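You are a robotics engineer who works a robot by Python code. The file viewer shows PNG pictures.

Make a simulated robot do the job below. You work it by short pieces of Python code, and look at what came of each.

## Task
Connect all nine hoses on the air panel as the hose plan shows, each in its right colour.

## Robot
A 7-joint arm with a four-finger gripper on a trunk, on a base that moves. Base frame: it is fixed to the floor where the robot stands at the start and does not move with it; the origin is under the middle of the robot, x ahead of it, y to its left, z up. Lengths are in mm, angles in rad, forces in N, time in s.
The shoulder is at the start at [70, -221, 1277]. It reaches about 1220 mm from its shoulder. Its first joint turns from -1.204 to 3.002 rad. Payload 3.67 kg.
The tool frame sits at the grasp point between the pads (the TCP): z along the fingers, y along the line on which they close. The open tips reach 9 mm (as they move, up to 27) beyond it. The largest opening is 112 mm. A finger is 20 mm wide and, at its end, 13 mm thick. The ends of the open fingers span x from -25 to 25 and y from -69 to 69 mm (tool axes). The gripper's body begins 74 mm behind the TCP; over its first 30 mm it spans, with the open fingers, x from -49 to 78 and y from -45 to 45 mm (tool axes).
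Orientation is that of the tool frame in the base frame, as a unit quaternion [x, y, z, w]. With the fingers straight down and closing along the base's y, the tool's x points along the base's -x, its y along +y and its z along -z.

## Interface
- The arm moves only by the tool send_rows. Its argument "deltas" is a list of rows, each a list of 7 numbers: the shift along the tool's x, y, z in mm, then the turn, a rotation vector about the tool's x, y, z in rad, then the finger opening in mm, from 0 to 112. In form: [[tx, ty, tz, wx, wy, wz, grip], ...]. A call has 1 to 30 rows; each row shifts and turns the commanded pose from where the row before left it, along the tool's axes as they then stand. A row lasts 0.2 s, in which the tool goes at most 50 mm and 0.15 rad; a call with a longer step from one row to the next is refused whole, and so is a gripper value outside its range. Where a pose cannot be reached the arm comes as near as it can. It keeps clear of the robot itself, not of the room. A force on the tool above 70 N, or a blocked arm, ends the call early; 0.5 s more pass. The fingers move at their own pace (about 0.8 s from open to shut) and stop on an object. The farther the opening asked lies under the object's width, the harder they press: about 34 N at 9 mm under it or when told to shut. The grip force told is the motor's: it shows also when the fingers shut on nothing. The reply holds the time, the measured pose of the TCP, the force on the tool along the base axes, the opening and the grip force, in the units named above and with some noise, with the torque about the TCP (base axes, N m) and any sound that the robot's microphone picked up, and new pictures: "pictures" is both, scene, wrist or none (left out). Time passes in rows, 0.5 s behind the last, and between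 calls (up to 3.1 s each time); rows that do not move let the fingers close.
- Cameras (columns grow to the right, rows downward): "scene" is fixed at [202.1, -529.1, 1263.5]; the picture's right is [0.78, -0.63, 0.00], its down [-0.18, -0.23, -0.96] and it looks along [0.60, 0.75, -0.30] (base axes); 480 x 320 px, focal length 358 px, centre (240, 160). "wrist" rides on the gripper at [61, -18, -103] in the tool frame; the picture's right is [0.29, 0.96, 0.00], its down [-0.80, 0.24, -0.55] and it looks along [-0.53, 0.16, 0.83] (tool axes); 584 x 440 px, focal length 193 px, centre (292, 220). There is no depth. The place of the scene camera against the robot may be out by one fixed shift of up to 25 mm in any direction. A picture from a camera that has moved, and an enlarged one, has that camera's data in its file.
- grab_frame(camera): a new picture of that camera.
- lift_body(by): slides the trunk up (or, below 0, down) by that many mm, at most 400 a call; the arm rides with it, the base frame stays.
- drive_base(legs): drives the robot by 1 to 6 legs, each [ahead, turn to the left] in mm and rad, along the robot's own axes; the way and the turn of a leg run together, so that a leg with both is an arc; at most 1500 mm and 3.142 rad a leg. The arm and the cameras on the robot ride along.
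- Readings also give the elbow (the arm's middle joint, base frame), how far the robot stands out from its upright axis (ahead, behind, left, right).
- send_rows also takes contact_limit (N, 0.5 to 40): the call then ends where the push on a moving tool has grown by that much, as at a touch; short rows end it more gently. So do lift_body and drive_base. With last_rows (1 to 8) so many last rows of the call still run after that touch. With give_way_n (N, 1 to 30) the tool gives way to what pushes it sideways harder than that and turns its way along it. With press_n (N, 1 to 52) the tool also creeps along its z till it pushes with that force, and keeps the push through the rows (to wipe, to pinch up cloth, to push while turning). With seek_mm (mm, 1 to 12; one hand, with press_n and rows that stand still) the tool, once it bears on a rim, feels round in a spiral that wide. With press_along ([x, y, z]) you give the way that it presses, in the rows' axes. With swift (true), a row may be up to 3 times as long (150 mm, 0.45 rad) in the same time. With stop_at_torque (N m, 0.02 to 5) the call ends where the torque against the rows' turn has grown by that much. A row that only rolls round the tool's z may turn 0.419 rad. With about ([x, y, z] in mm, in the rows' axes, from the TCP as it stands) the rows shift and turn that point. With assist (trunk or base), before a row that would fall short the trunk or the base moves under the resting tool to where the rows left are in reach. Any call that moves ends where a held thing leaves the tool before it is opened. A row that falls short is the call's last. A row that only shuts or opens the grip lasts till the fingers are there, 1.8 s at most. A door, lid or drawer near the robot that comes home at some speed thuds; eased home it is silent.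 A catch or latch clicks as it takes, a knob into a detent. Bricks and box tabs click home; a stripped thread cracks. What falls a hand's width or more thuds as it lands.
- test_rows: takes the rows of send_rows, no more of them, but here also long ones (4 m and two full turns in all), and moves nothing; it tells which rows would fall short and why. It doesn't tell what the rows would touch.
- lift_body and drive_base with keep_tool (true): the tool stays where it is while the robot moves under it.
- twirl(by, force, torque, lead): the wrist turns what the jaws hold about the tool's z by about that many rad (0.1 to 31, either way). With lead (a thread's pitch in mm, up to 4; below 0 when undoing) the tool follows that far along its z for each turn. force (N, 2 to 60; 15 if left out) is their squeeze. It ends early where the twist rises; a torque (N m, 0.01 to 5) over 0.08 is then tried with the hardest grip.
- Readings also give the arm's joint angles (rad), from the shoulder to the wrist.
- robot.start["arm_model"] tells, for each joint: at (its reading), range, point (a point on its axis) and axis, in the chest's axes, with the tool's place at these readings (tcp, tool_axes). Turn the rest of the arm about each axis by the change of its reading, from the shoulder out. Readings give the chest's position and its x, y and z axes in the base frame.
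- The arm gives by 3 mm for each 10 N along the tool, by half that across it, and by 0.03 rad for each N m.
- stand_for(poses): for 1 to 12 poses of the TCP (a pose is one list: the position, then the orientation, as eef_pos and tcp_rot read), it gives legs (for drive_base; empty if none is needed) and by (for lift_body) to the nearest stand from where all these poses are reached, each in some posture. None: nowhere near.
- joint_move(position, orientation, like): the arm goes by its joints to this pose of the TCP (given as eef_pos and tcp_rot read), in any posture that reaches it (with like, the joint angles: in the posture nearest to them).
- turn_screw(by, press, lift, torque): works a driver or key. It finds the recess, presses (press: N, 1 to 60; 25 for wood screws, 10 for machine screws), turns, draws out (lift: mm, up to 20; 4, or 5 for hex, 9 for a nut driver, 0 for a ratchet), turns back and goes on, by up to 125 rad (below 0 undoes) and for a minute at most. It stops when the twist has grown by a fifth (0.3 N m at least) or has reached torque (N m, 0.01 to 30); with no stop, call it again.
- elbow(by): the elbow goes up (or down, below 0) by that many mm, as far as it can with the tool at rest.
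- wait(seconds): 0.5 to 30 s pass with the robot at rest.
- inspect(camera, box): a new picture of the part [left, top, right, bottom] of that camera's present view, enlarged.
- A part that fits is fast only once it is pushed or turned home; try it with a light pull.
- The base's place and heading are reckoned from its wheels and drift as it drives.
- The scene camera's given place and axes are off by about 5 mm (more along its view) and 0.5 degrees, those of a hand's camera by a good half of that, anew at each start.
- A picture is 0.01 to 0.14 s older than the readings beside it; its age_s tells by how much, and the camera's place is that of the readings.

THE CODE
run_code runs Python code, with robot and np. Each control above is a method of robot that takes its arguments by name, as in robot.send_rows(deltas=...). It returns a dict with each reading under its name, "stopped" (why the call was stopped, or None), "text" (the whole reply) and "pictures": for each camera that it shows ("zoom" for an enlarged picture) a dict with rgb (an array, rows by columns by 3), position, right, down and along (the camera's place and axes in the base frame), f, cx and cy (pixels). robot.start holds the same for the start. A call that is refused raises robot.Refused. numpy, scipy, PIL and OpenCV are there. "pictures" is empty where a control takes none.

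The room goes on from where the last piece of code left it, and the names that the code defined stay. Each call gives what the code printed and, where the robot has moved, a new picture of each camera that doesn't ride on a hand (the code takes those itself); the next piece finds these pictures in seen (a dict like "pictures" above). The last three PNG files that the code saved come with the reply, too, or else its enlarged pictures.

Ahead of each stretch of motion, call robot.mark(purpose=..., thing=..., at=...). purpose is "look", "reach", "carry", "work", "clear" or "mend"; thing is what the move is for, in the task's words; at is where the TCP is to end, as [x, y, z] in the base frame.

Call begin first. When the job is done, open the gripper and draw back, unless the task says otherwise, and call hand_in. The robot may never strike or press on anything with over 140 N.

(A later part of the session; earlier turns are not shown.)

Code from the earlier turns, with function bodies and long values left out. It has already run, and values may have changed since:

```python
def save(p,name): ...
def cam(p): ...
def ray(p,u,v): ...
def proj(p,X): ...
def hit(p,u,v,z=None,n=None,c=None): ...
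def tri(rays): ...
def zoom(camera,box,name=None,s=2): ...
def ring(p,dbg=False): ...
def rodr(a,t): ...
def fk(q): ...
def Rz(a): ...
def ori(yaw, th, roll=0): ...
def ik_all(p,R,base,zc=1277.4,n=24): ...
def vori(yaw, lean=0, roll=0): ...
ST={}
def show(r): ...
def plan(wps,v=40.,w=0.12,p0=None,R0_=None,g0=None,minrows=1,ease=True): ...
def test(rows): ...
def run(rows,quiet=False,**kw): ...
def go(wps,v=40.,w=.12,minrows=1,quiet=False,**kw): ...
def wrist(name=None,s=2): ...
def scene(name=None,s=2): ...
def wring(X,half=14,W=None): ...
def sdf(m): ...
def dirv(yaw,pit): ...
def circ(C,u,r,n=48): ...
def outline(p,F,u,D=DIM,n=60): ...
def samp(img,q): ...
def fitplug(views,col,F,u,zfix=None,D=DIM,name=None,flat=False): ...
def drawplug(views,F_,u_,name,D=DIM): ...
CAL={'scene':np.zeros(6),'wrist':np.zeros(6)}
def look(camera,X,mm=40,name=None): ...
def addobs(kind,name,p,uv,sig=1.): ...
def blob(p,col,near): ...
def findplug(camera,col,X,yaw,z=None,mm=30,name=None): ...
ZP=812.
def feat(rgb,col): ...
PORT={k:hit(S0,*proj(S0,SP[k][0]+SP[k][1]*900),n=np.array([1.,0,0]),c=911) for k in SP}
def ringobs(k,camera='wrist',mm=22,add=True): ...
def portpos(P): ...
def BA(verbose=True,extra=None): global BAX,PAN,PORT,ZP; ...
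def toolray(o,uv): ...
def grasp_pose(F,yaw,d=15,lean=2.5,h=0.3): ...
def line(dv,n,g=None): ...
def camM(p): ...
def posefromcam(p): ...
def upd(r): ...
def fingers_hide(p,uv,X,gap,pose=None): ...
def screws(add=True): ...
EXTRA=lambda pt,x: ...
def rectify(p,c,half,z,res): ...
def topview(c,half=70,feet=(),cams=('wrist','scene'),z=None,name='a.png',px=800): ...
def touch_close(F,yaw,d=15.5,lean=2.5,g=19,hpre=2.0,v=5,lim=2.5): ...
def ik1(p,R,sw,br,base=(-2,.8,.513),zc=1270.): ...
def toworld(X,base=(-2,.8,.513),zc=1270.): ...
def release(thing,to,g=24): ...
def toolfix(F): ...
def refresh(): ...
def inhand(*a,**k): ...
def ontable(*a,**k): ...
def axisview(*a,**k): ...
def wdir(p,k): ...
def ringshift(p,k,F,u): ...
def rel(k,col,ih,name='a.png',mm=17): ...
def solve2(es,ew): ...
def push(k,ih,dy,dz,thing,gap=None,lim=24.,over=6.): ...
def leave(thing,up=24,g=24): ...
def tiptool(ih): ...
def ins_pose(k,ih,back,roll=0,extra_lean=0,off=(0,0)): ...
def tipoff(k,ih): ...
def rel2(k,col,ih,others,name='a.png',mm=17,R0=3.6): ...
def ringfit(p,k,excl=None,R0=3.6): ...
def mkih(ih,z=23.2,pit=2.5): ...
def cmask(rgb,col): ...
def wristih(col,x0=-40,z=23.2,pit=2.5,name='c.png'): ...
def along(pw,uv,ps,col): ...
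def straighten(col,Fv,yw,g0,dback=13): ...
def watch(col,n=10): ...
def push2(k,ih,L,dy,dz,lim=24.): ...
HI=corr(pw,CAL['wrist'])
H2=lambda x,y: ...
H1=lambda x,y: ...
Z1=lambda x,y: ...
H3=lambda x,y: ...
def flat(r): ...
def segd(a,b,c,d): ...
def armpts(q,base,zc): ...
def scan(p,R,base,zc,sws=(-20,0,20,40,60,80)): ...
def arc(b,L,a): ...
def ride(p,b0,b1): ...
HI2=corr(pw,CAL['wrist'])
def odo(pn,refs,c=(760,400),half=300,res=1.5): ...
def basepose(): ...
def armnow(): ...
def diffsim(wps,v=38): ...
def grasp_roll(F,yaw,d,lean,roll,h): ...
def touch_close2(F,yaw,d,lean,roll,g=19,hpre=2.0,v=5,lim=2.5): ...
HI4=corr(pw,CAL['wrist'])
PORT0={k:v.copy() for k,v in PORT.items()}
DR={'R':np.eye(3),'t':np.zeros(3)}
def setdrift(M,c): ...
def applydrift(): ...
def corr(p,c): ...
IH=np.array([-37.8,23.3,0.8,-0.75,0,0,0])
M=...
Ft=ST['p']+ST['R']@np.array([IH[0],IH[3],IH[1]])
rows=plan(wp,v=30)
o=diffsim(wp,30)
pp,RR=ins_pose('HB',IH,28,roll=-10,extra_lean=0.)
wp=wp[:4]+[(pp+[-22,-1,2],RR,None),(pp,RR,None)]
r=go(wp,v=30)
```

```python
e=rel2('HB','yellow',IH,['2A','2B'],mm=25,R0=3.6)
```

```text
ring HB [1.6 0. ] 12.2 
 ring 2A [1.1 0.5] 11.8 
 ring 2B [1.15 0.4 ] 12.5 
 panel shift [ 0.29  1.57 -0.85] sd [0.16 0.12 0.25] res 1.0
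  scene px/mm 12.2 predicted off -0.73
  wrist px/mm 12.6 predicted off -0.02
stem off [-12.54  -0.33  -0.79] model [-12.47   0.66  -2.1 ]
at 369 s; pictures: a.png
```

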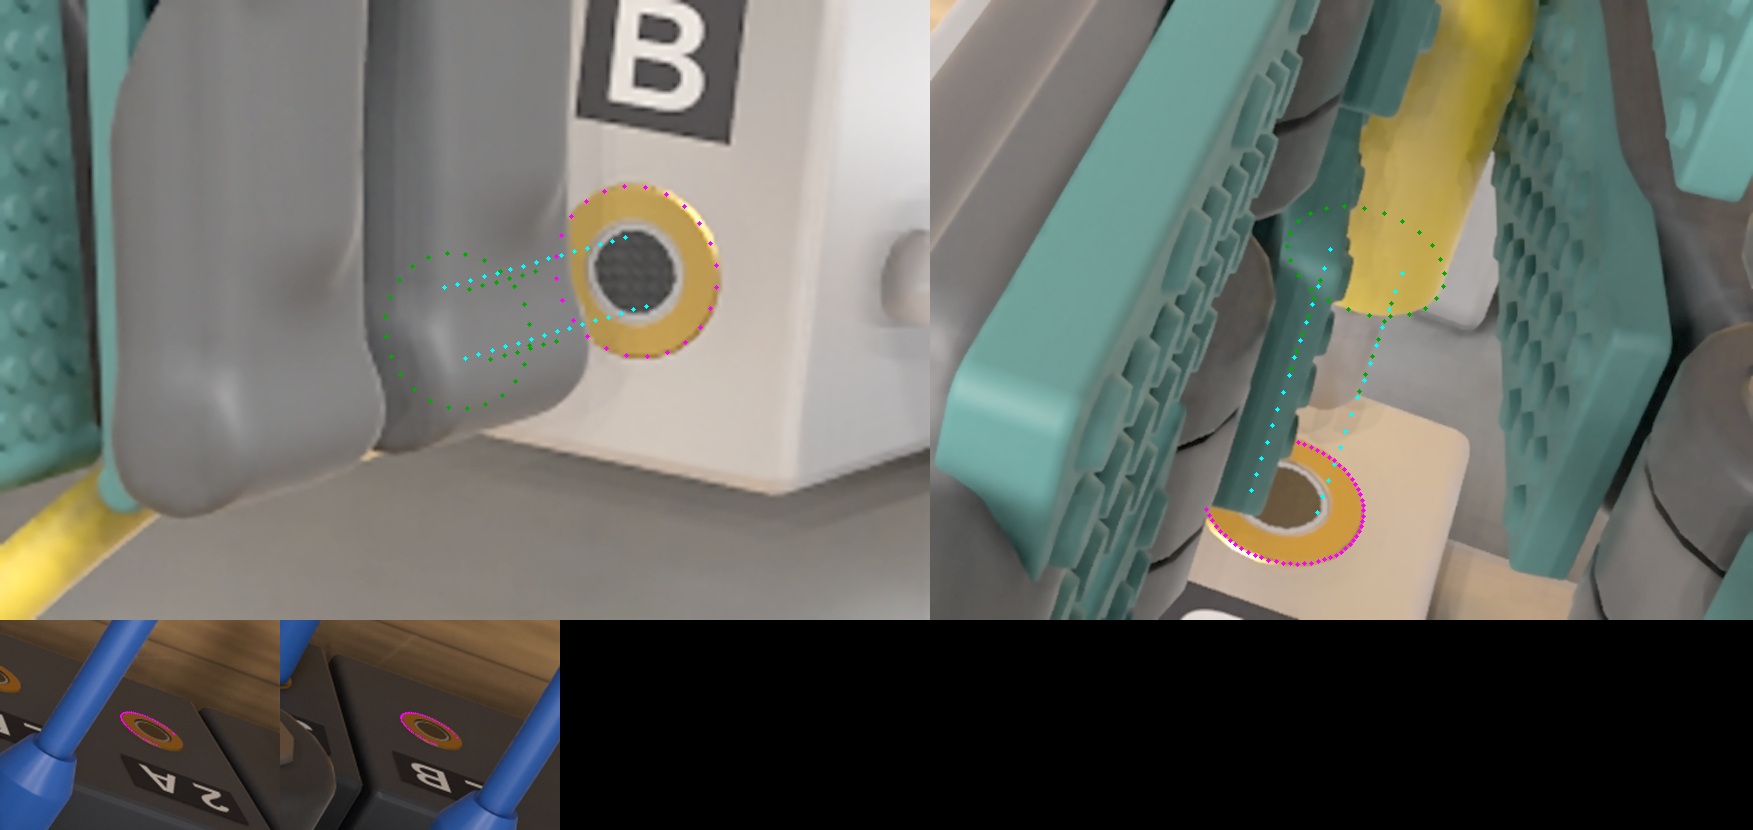

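```python
r=push('HB',IH,0.3,1.8,'yellow hose plug into HATCH B',gap=12.3,over=5.0)
look('wrist',PORT['HB']-[5,0,0],25,'a.png')
```

```text
entered [ 5.49  1.35 -0.59] moved [17.96  0.69  1.51] [-3.5, -0.3, -0.3] None
{'stopped': None, 'clock': 371.9, 'eef_pos': [884.4, -116.1, 1094.3], 'force': [-18.9, -1.0, 0.1], 'ft_torque': [-0.04, 0.29, -0.14], 'finger_gap': 12.9, 'grasp_force': 31.5, 'joint angles': [2.356, 0.543, -0.058, 1.662, -0.756, -0.785, 0.658], 'elbow': [597.3, -221.8, 1665.4]}
["joints allow a turn about the tool's z of: [3.665, -3.84]", 'heard: snap']
tip-port [12.85  0.82 -0.07]
at 372 s; pictures: scene, a.png
```

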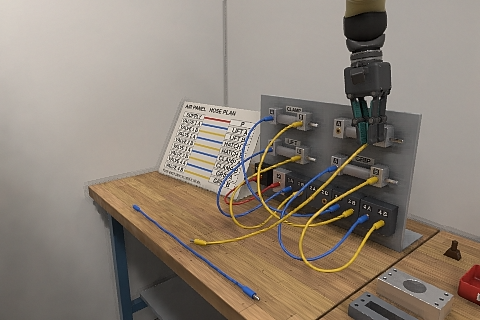

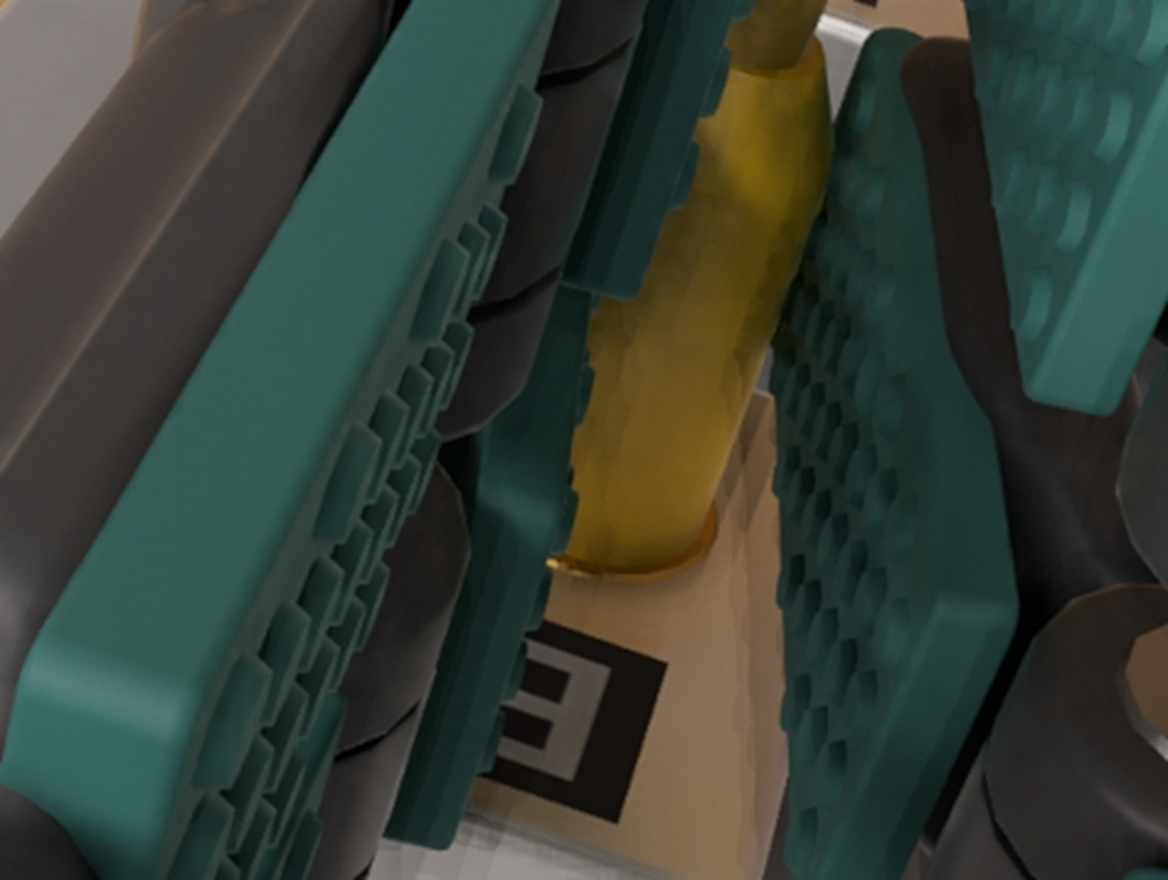

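```python
DR['t']=DR['t']+np.array([-0.5,1.0,0]);applydrift()
w0=leave('yellow hose at HATCH B')
ps=corr(scene('s.png'),CAL['scene'])
X=hit(ps,198,240,ZP);print(X)
F,u,q,p=findplug('scene','yellow',X,130,name='b.png');yaw=np.degrees(np.arctan2(u[1],u[0]));print(F,yaw,q)
g2,R2=grasp_pose(F,yaw,d=15)
topview((F[0]+30,F[1]-30),75,feet=[(g2,R2,20)],cams=('scene',))
```

```text
[612.18 156.43 807.  ]
[603.19 154.41 807.  ] 117.11814999550342 0.95
at 373 s; pictures: scene, s.png, b.png, a.png
```

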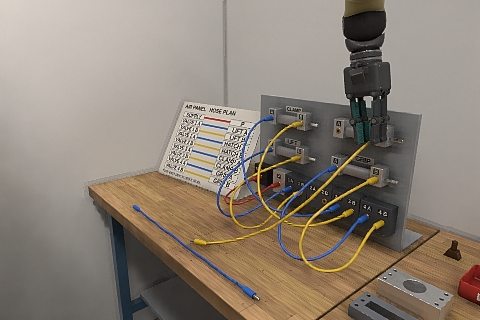

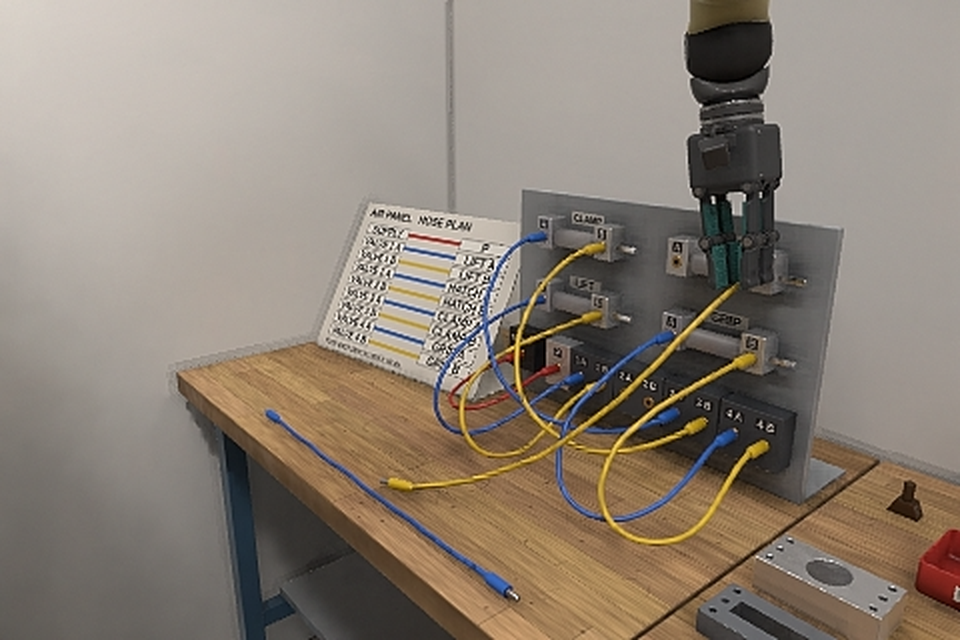

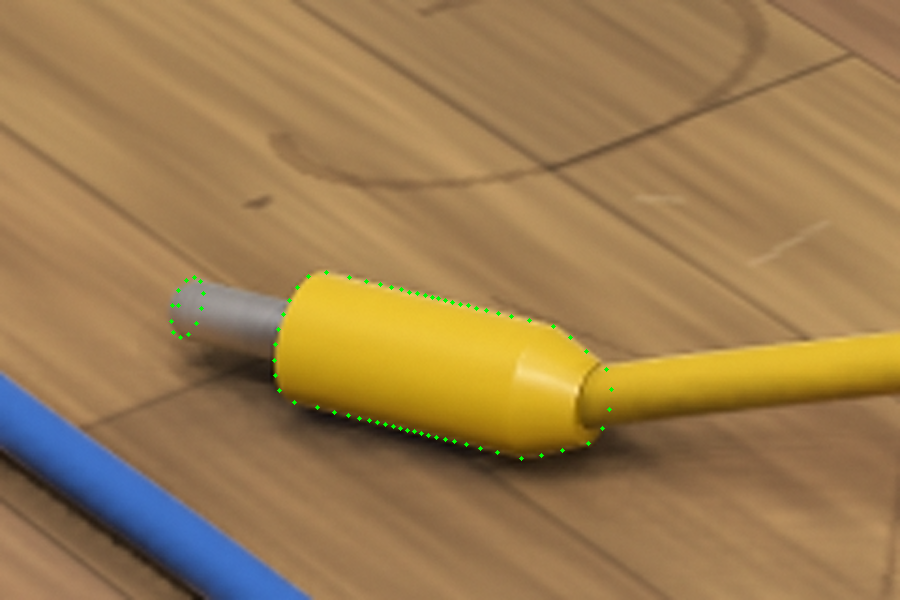

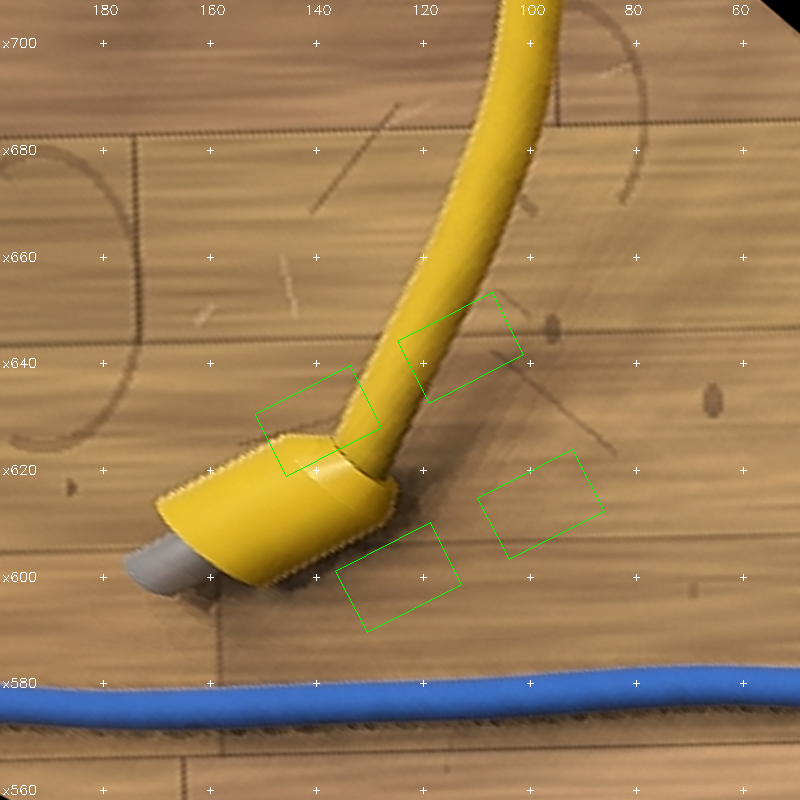

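```python
yw=127.;u0=dirv(np.radians(yaw),0);uw=dirv(np.radians(yw),0);lf=np.array([-uw[1],uw[0],0])
Fv=F-32*u0+32*uw-2.5*lf
gp,gR=grasp_pose(Fv,yw,d=10,h=30)
wp=[w0,((835,-110,1140),vori(10,1,-5),26),((730,-50,1120),vori(52,-3,5),28),((635,75,990),vori(108,3,7),28),(gp+[-2,-8,45],vori(124,2.5,2),28),(gp,gR,28)]
rows=plan(wp,v=38);print(len(rows));test(rows);o=diffsim(wp,38);print(np.array([x[0] for x in o])[::3].round(2))
if max(x[0][5] for x in o)<-0.12:
    robot.mark(purpose='reach',thing='free plug of the yellow hose',at=(gp-[0,0,30]).round().tolist())
    r=go(wp,v=38)
    F,yaw=ontable('yellow',F,yaw,cams=('wrist',))
    u0=dirv(np.radians(yaw),0);Fv=F-32*u0+32*uw-2.5*lf
    g2,R2=grasp_pose(Fv,yw,d=13)
    topview((622,125),60,feet=[(g2,R2,25)]);scene('s.png')
```

```text
22
every row is in reach
end q [ 1.93  0.4   0.33  1.98 -1.63 -0.4  -0.31] min forearm clearance 218 min joint margin 0.38 q6 range [-0.8 -0.4]
[[ 2.39  0.53 -0.07  1.69 -0.76 -0.78  0.67]
 [ 2.57  0.62 -0.08  1.9  -0.85 -0.73  0.47]
 [ 2.58  0.7   0.    1.98 -0.91 -0.77  0.23]
 [ 2.54  0.74  0.1   2.04 -0.96 -0.8  -0.  ]
 [ 2.42  0.72  0.21  2.09 -1.06 -0.75 -0.19]
 [ 2.26  0.66  0.31  2.1  -1.17 -0.67 -0.36]
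 [ 2.07  0.52  0.36  2.06 -1.36 -0.54 -0.43]
 [ 1.93  0.4   0.33  1.98 -1.63 -0.4  -0.31]]
{'stopped': None, 'clock': 377.7, 'eef_pos': [621.4, 123.3, 857.9], 'force': [0.3, 1.1, 0.0], 'ft_torque': [-0.02, -0.01, -0.01], 'finger_gap': 27.6, 'grasp_force': 0.1, 'joint angles': [1.925, 0.398, 0.332, 1.976, -1.62, -0.408, -0.319], 'elbow': [667.0, -92.3, 1512.8]}
["joints allow a turn about the tool's z of: [3.316, -2.618]"]
pos err [-1.51  0.69  0.2 ] rot err [-0.07  0.29 -0.12]
plug [604.03 157.65 807.  ] yaw 117.4 pitch 0.0 q 0.93 [59] tool [-33.91  -6.57  52.25]
at 378 s; pictures: scene, b.png, a.png, s.png
```

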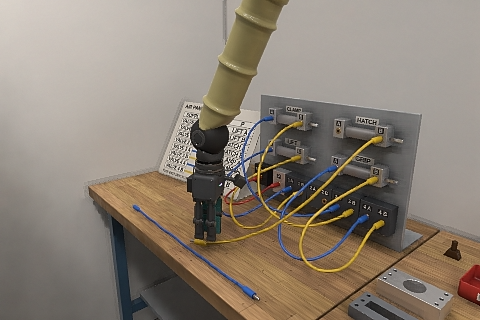

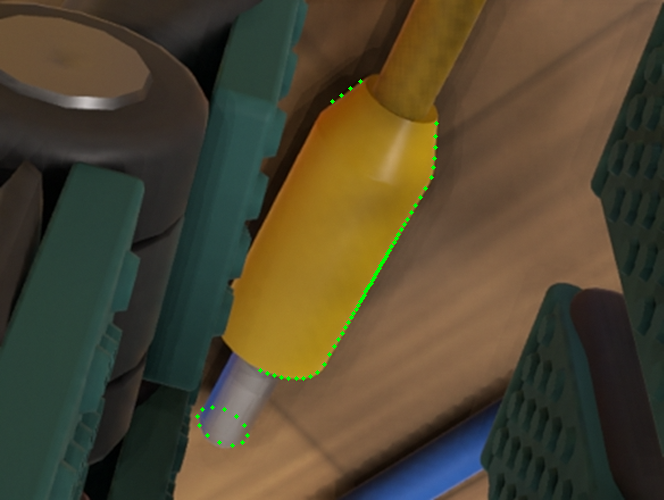

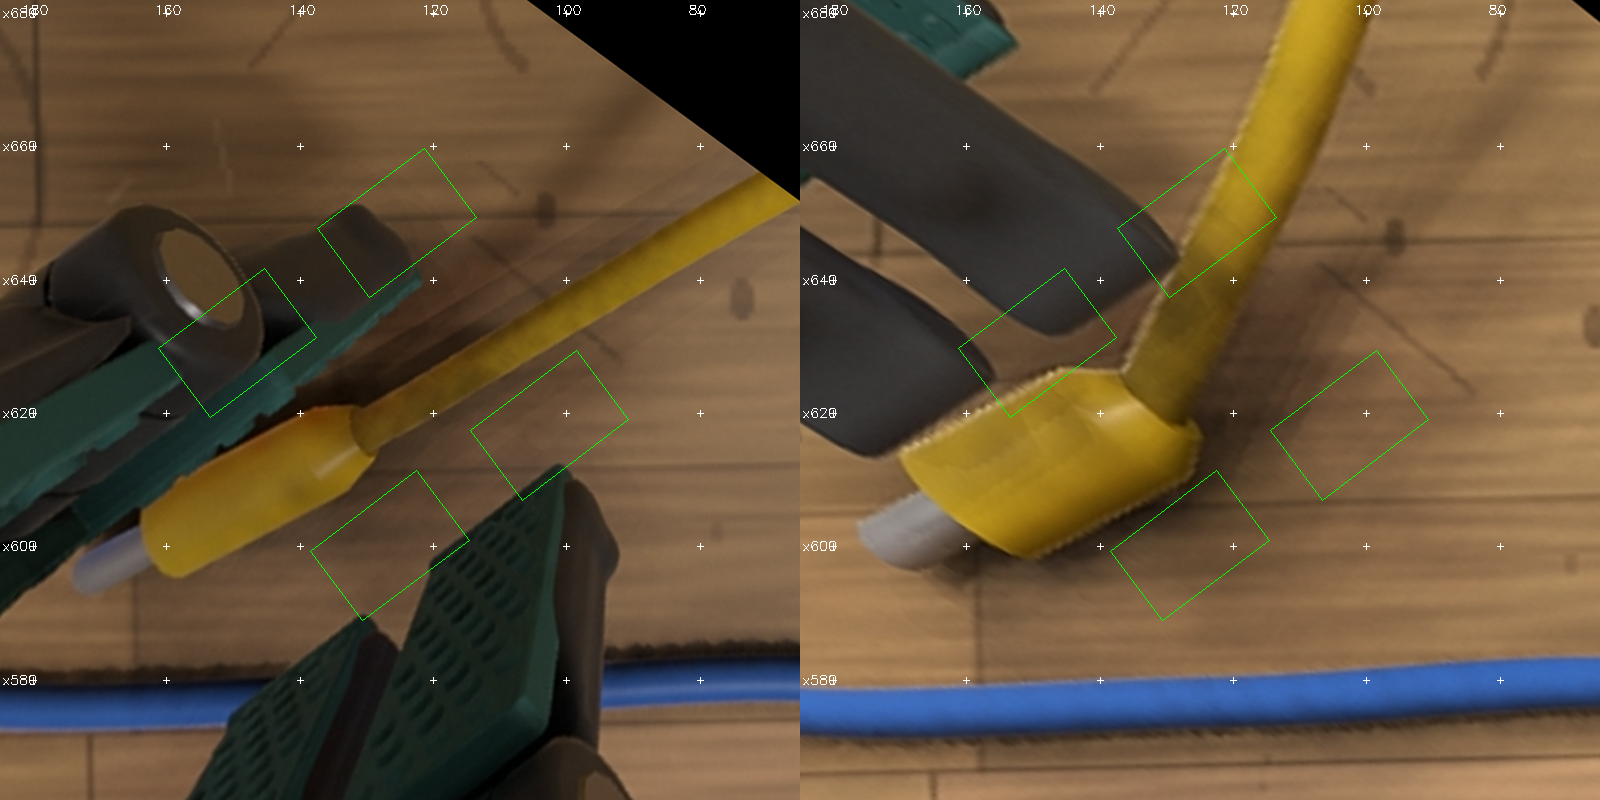

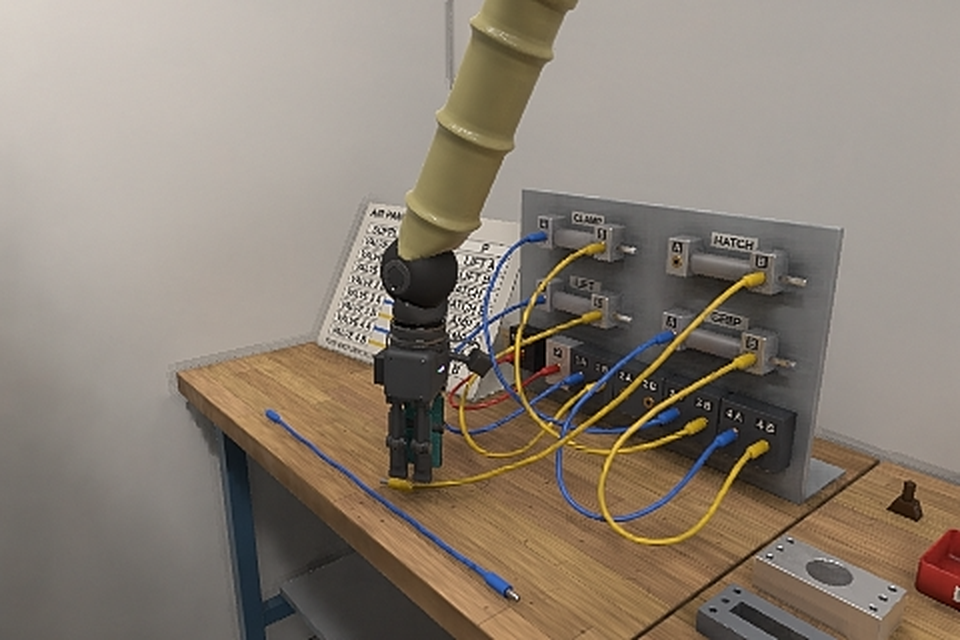

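```python
yw=118.5;R_=vori(yw,2.5)
r=touch_close2(F+R_[:,1]*0.8,yw,15.5,2.5,0.,g=21)
tt=ST['R'].T@(F-ST['p']);print('plug in tool by table',tt)
IH=wristih('yellow');look('scene',F+[10,-15,0],35,'a.png')
```

```text
{'stopped': None, 'clock': 381.1, 'eef_pos': [623.7, 117.8, 828.0], 'force': [-1.1, 0.2, 0.5], 'ft_torque': [0.0, 0.01, -0.01], 'finger_gap': 12.8, 'grasp_force': 32.6, 'joint angles': [1.869, 0.403, 0.333, 1.946, -1.714, -0.398, -0.106], 'elbow': [672.2, -87.1, 1484.6]}
["joints allow a turn about the tool's z of: [3.316, -4.189]", 'a touch in row 9; it went on from row 12']
vs plan [-0.68 -1.55 -0.61]
plug in tool by table [-41.54  -2.2   22.68]
in hand [-42.35  -1.04]
at 381 s; pictures: scene, c.png, a.png
```

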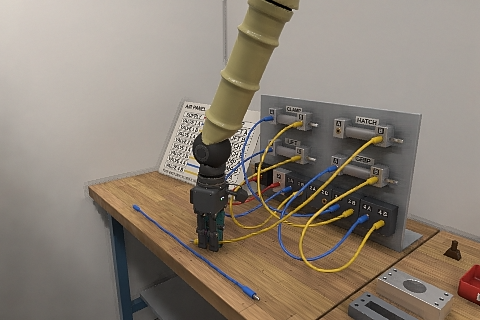

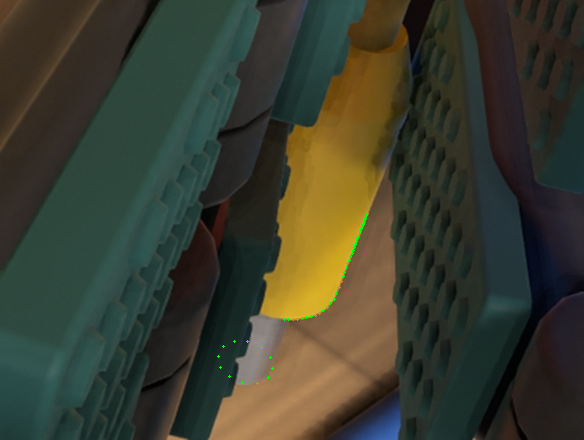

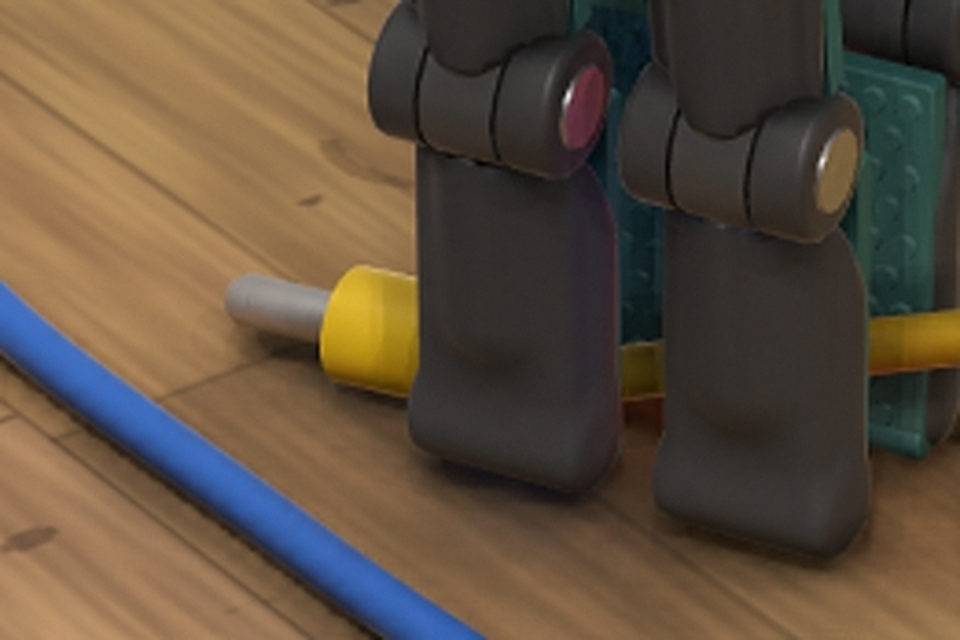

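```python
IH=np.array([-42.1,23.0,2.5,-0.8,0,0,0]);pp,RR=ins_pose('2B',IH,26,roll=-16,extra_lean=1.3);p0=ST['p'].copy();print(pp,PORT['2B'],PORT['GA'],PORT['CB'])
yc=PORT['2B'][1]+36
wp=[(p0+[-3,-2,35],None,None),((632,92,955),vori(102,2.5,4),None),((678,68,1085),vori(60,0,5),None),((770,yc,1145),vori(15,0,2),None),((pp[0]-6,yc,1110),vori(2,2.5,0),None),((pp[0]-2,yc-6,1000),vori(1.3,3,-3),None),((pp[0]-1,yc-18,935),vori(1.3,3.5,-11),None),(pp,RR,None)]
rows=plan(wp,v=30);print(len(rows));test(rows);o=diffsim(wp,30)
if max(x[0][5] for x in o)<-0.12:
    robot.mark(purpose='carry',thing='yellow hose plug to valve 2B',at=pp.round().tolist())
    r=go(wp,v=30);look('scene',ST['p']+[0,0,90],170,'s.png');wrist('w.png')
    e=rel2('2B','yellow',IH,['2A'],mm=22,R0=4.5)
```

```text
[851.59  21.22 894.06] [921.24  16.59 875.23] [921.86  -9.34 975.22] [ 919.1   110.69 1070.26]
29
every row is in reach
end q [ 1.96  0.25  0.02  1.57 -0.83 -0.55  1.02] min forearm clearance 129 min joint margin 0.42 q6 range [-0.71 -0.4 ]
{'stopped': None, 'clock': 387.3, 'eef_pos': [851.9, 19.9, 893.0], 'force': [-0.5, -0.4, 0.3], 'ft_torque': [0.0, 0.01, -0.01], 'finger_gap': 12.8, 'grasp_force': 31.8, 'joint angles': [1.965, 0.25, 0.017, 1.574, -0.843, -0.548, 1.028], 'elbow': [646.2, -28.8, 1535.8]}
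["joints allow a turn about the tool's z of: [3.316, -4.189]"]
pos err [ 1.18 -0.53 -0.44] rot err [ 0.08 -0.4   0.21]
 ring 2B [ 0.85 -0.25] 10.5 
 ring 2A [ 0.25 -4.5 ] 0.0 not used
 panel shift [-0.34  0.65 -0.46] sd [1.15 0.17 0.97] res 0.4
  scene px/mm 11.8 predicted off -0.39
  wrist px/mm 14.4 predicted off -1.28
stem off [-9.23 -1.45  0.4 ] model [-10.06  -1.06  -0.35]
at 387 s; pictures: scene, s.png, w.png, a.png
```

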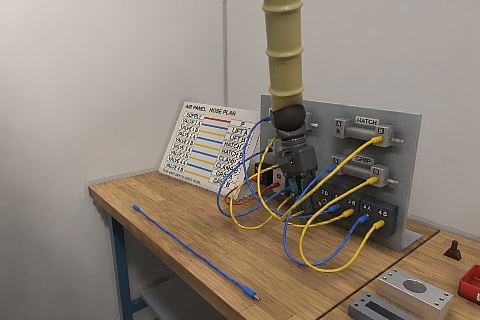

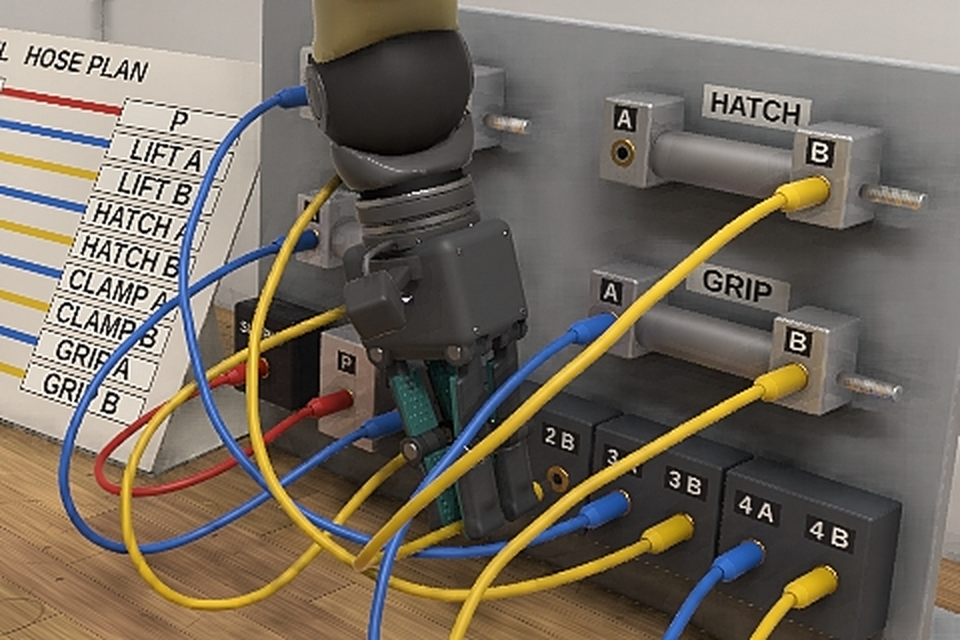

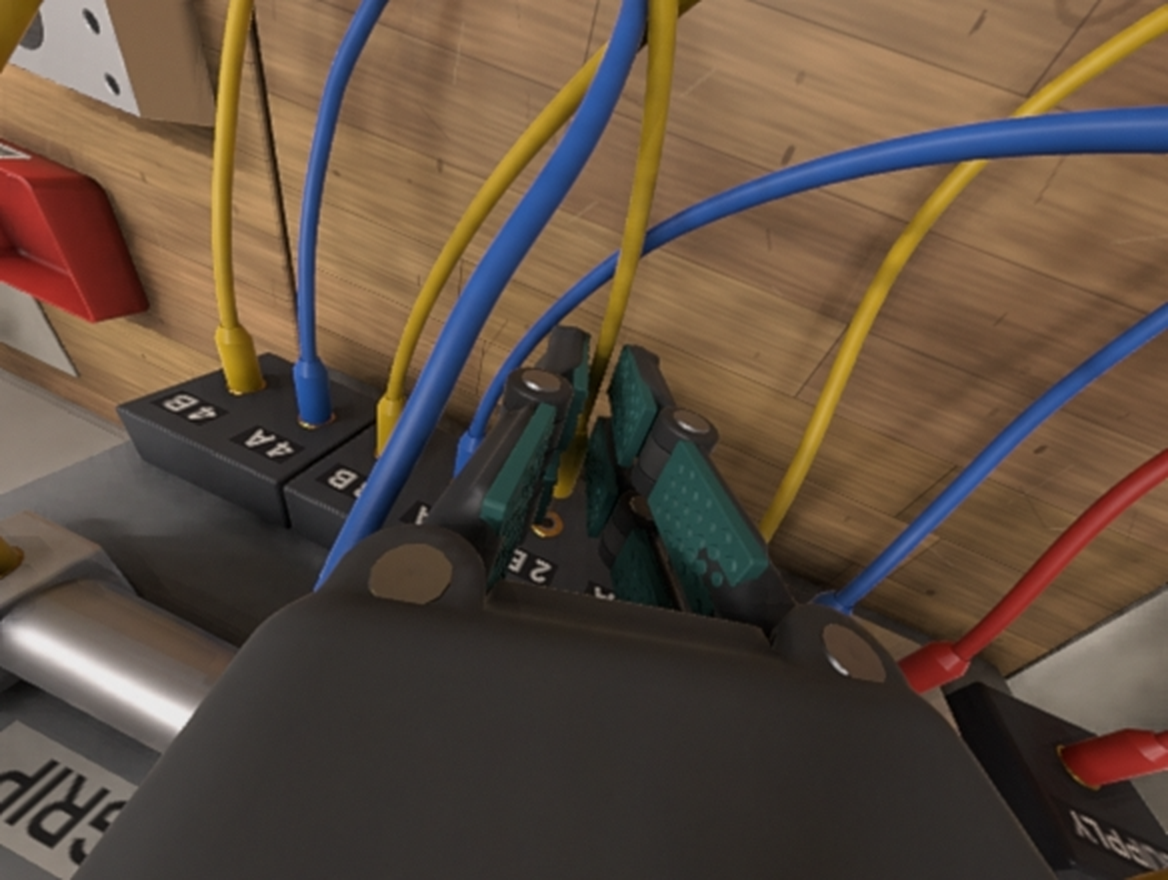

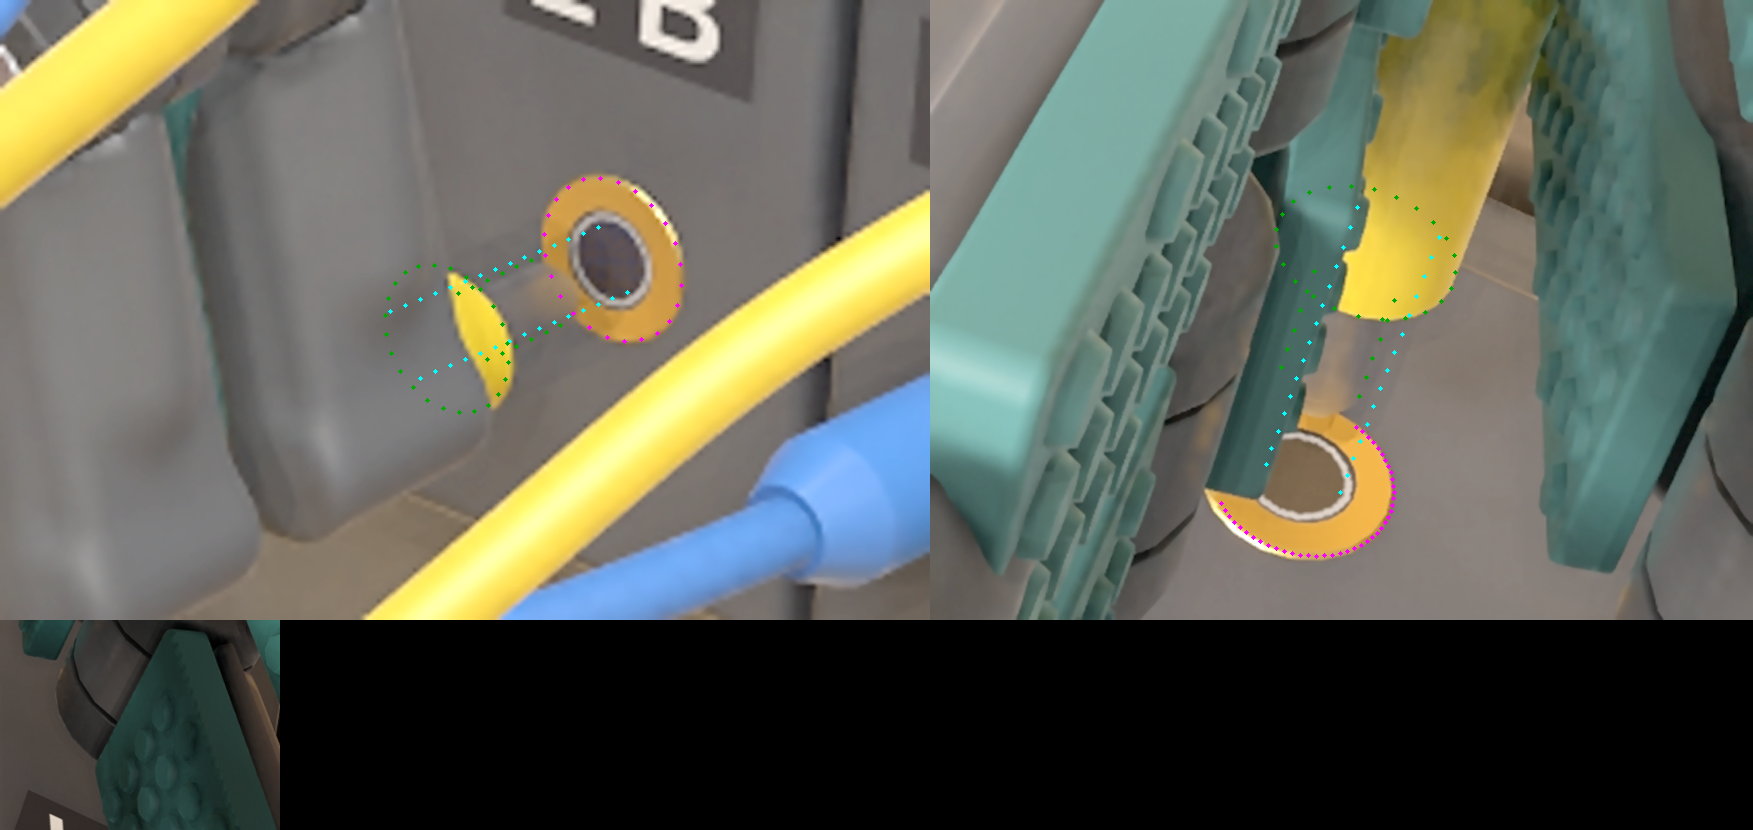

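```python
r=push('2B',IH,1.1,-0.2,'yellow hose plug into valve 2B',gap=9.5,over=5.0)
look('scene',PORT['2B']-[20,0,-70],130,'s.png');look('wrist',PORT['2B']-[5,0,0],25,'a.png')
```

```text
entered [ 6.1   0.26 -0.51] moved [16.16  1.32 -0.16] [-2.9, -1.3, -0.5] None
{'stopped': None, 'clock': 390.6, 'eef_pos': [875.7, 22.8, 895.0], 'force': [-13.9, 0.4, -0.2], 'ft_torque': [-0.01, 0.28, -0.05], 'finger_gap': 12.8, 'grasp_force': 31.9, 'joint angles': [1.936, 0.286, 0.058, 1.494, -0.831, -0.616, 0.977], 'elbow': [656.6, -45.2, 1524.7]}
["joints allow a turn about the tool's z of: [3.316, -4.189]", 'heard: snap']
tip-port [13.56  0.82  0.47]
at 391 s; pictures: scene, s.png, a.png
```

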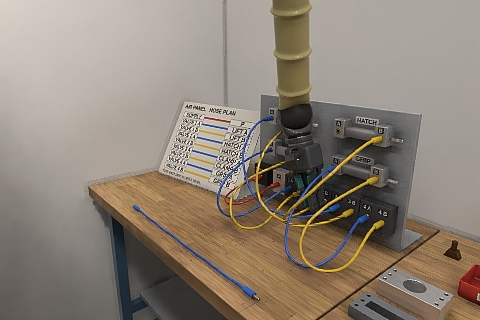

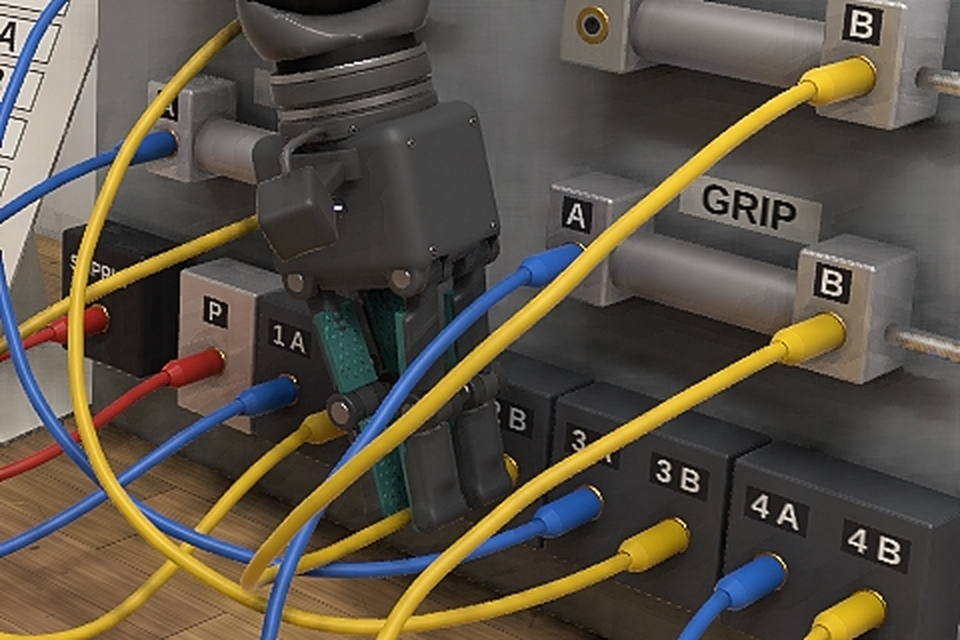

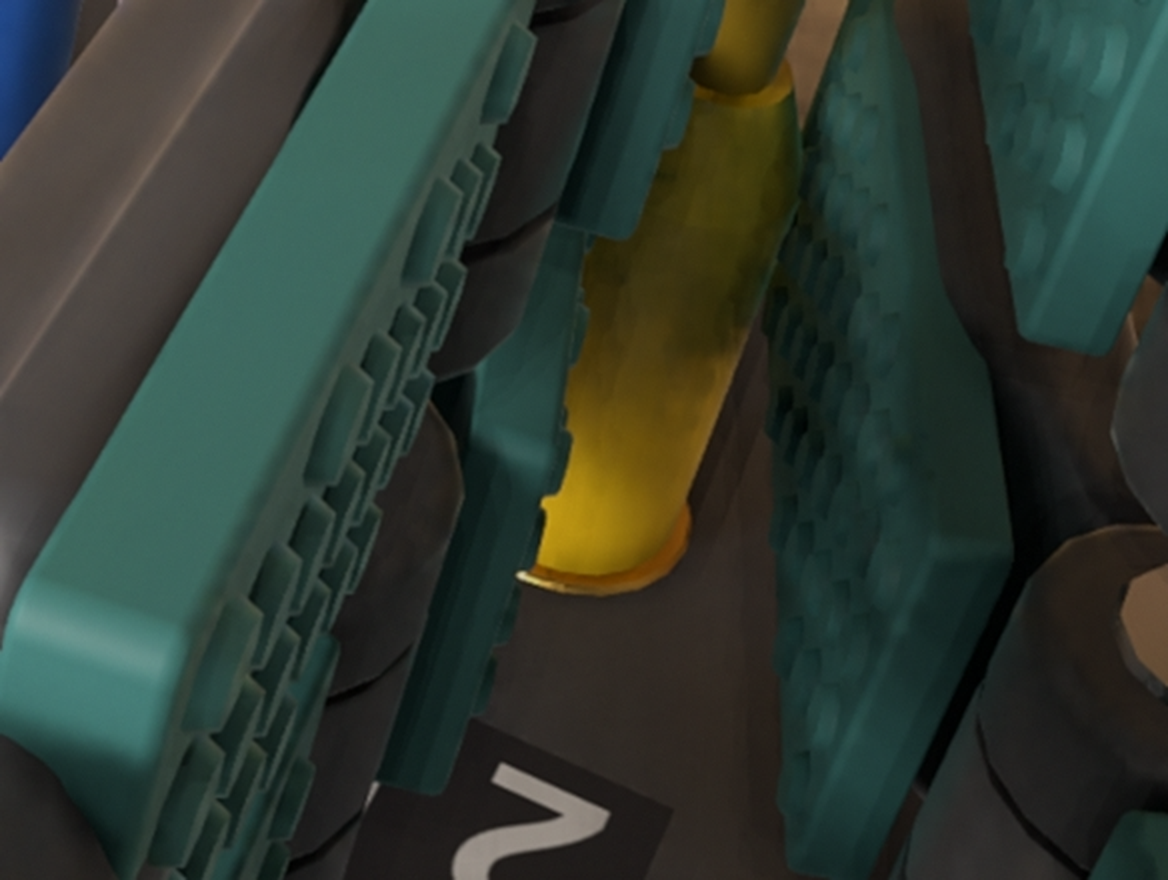

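```python
w0=leave('yellow hose at valve 2B',up=12,g=21)
ps=corr(scene('s.png'),CAL['scene'])
X=hit(ps,250,293,ZP);F,u,q,p=findplug('scene','blue',X,-88,name='a.png');yaw=np.degrees(np.arctan2(u[1],u[0]));print(F,yaw,q)
gp,gR=grasp_pose(F,yaw,d=14,h=28);p0=ST['p'].copy()
wp=[(w0[0]+[-5,0,0],None,21),((851,36,935),vori(1.3,3.5,-11),21),((848,47,1000),vori(1.3,3,-3),21),((840,50,1115),vori(0,2.5,0),24),((750,10,1130),vori(-30,-3,-3),26),((620,-45,1020),vori(-75,0,-5),26),(gp+[2,0,50],gR,26),(gp,gR,26)]
rows=plan(wp,v=36);print(len(rows));test(rows);o=diffsim(wp,36);print(np.array([x[0] for x in o])[::2].round(2));armnow()
for sw in(-20,0,20,40): print(sw,ik1(gp-[0,0,28],gR,sw,-1,basepose(),ST['r']['chest position'][2]).round(2))
```

```text
[582.31 -92.79 807.  ] -88.91327922232512 0.55
24
every row is in reach
end q [ 1.99  0.15 -0.15  2.19 -0.16  0.19  2.03] min forearm clearance 116 min joint margin 0.25 q6 range [-0.7   0.19]
[[ 1.96  0.27  0.04  1.54 -0.84 -0.59  1.01]
 [ 2.09  0.35  0.09  1.65 -0.82 -0.56  0.96]
 [ 2.23  0.44  0.13  1.71 -0.79 -0.6   0.91]
 [ 2.35  0.47  0.14  1.75 -0.75 -0.69  0.88]
 [ 2.4   0.45  0.1   1.8  -0.68 -0.7   1.03]
 [ 2.47  0.43  0.04  1.91 -0.6  -0.67  1.21]
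 [ 2.51  0.39 -0.03  2.01 -0.53 -0.6   1.4 ]
 [ 2.5   0.33 -0.1   2.12 -0.47 -0.47  1.58]
 [ 2.44  0.28 -0.15  2.2  -0.38 -0.31  1.74]
 [ 2.34  0.23 -0.17  2.25 -0.29 -0.15  1.88]
 [ 2.18  0.17 -0.17  2.27 -0.21  0.07  1.98]
 [ 2.02  0.15 -0.15  2.21 -0.16  0.18  2.02]]
swivel 9 wrist [ 860.   81. 1106.] forearm axis to plan top 273, panel top 106
-20 [ 1.88 -0.06 -0.27  2.15  2.33 -0.33 -0.32]
0 [ 1.94  0.23 -0.09  2.15 -2.94 -0.22 -1.51]
20 [ 1.94  0.53  0.1   2.15 -2.22 -0.4  -2.42]
40 [ 1.85  0.82  0.34  2.15 -2.07 -0.67 -2.75]
at 391 s; pictures: scene, s.png, a.png
```

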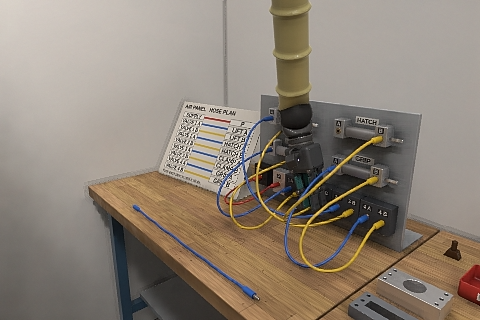

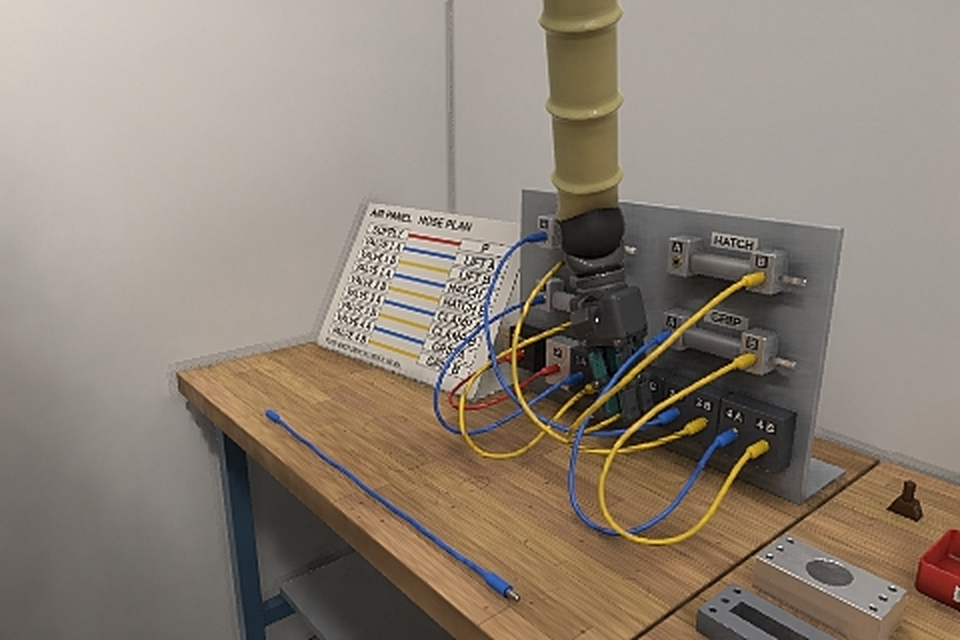

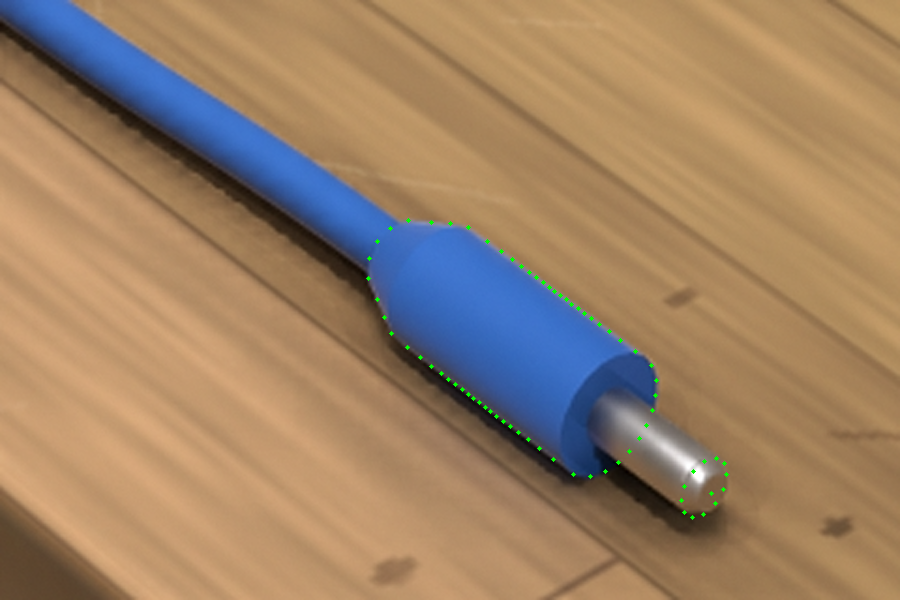

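```python
robot.mark(purpose='reach',thing='last blue hose, for 2A - HATCH A',at=(gp-[0,0,28]).round().tolist())
r=go(wp,v=36)
F,yaw=ontable('blue',F,yaw,cams=('wrist',));scene('s.png');wrist('w.png')
```

```text
{'stopped': None, 'clock': 396.7, 'eef_pos': [582.3, -54.2, 854.3], 'force': [-0.4, 0.5, 0.0], 'ft_torque': [-0.01, 0.0, 0.0], 'finger_gap': 25.8, 'grasp_force': 0.1, 'joint angles': [1.99, 0.159, -0.148, 2.185, -0.148, 0.182, 2.009], 'elbow': [630.0, 10.9, 1553.2]}
["joints allow a turn about the tool's z of: [2.793, -6.283]"]
pos err [-0.29  0.11 -2.21] rot err [-0.47  0.37  0.23]
plug [579.47 -89.32 807.  ] yaw -88.5 pitch 0.0 q 1.0 [60] tool [-34.25  -2.33  48.12]
at 397 s; pictures: scene, b.png, s.png, w.png
```

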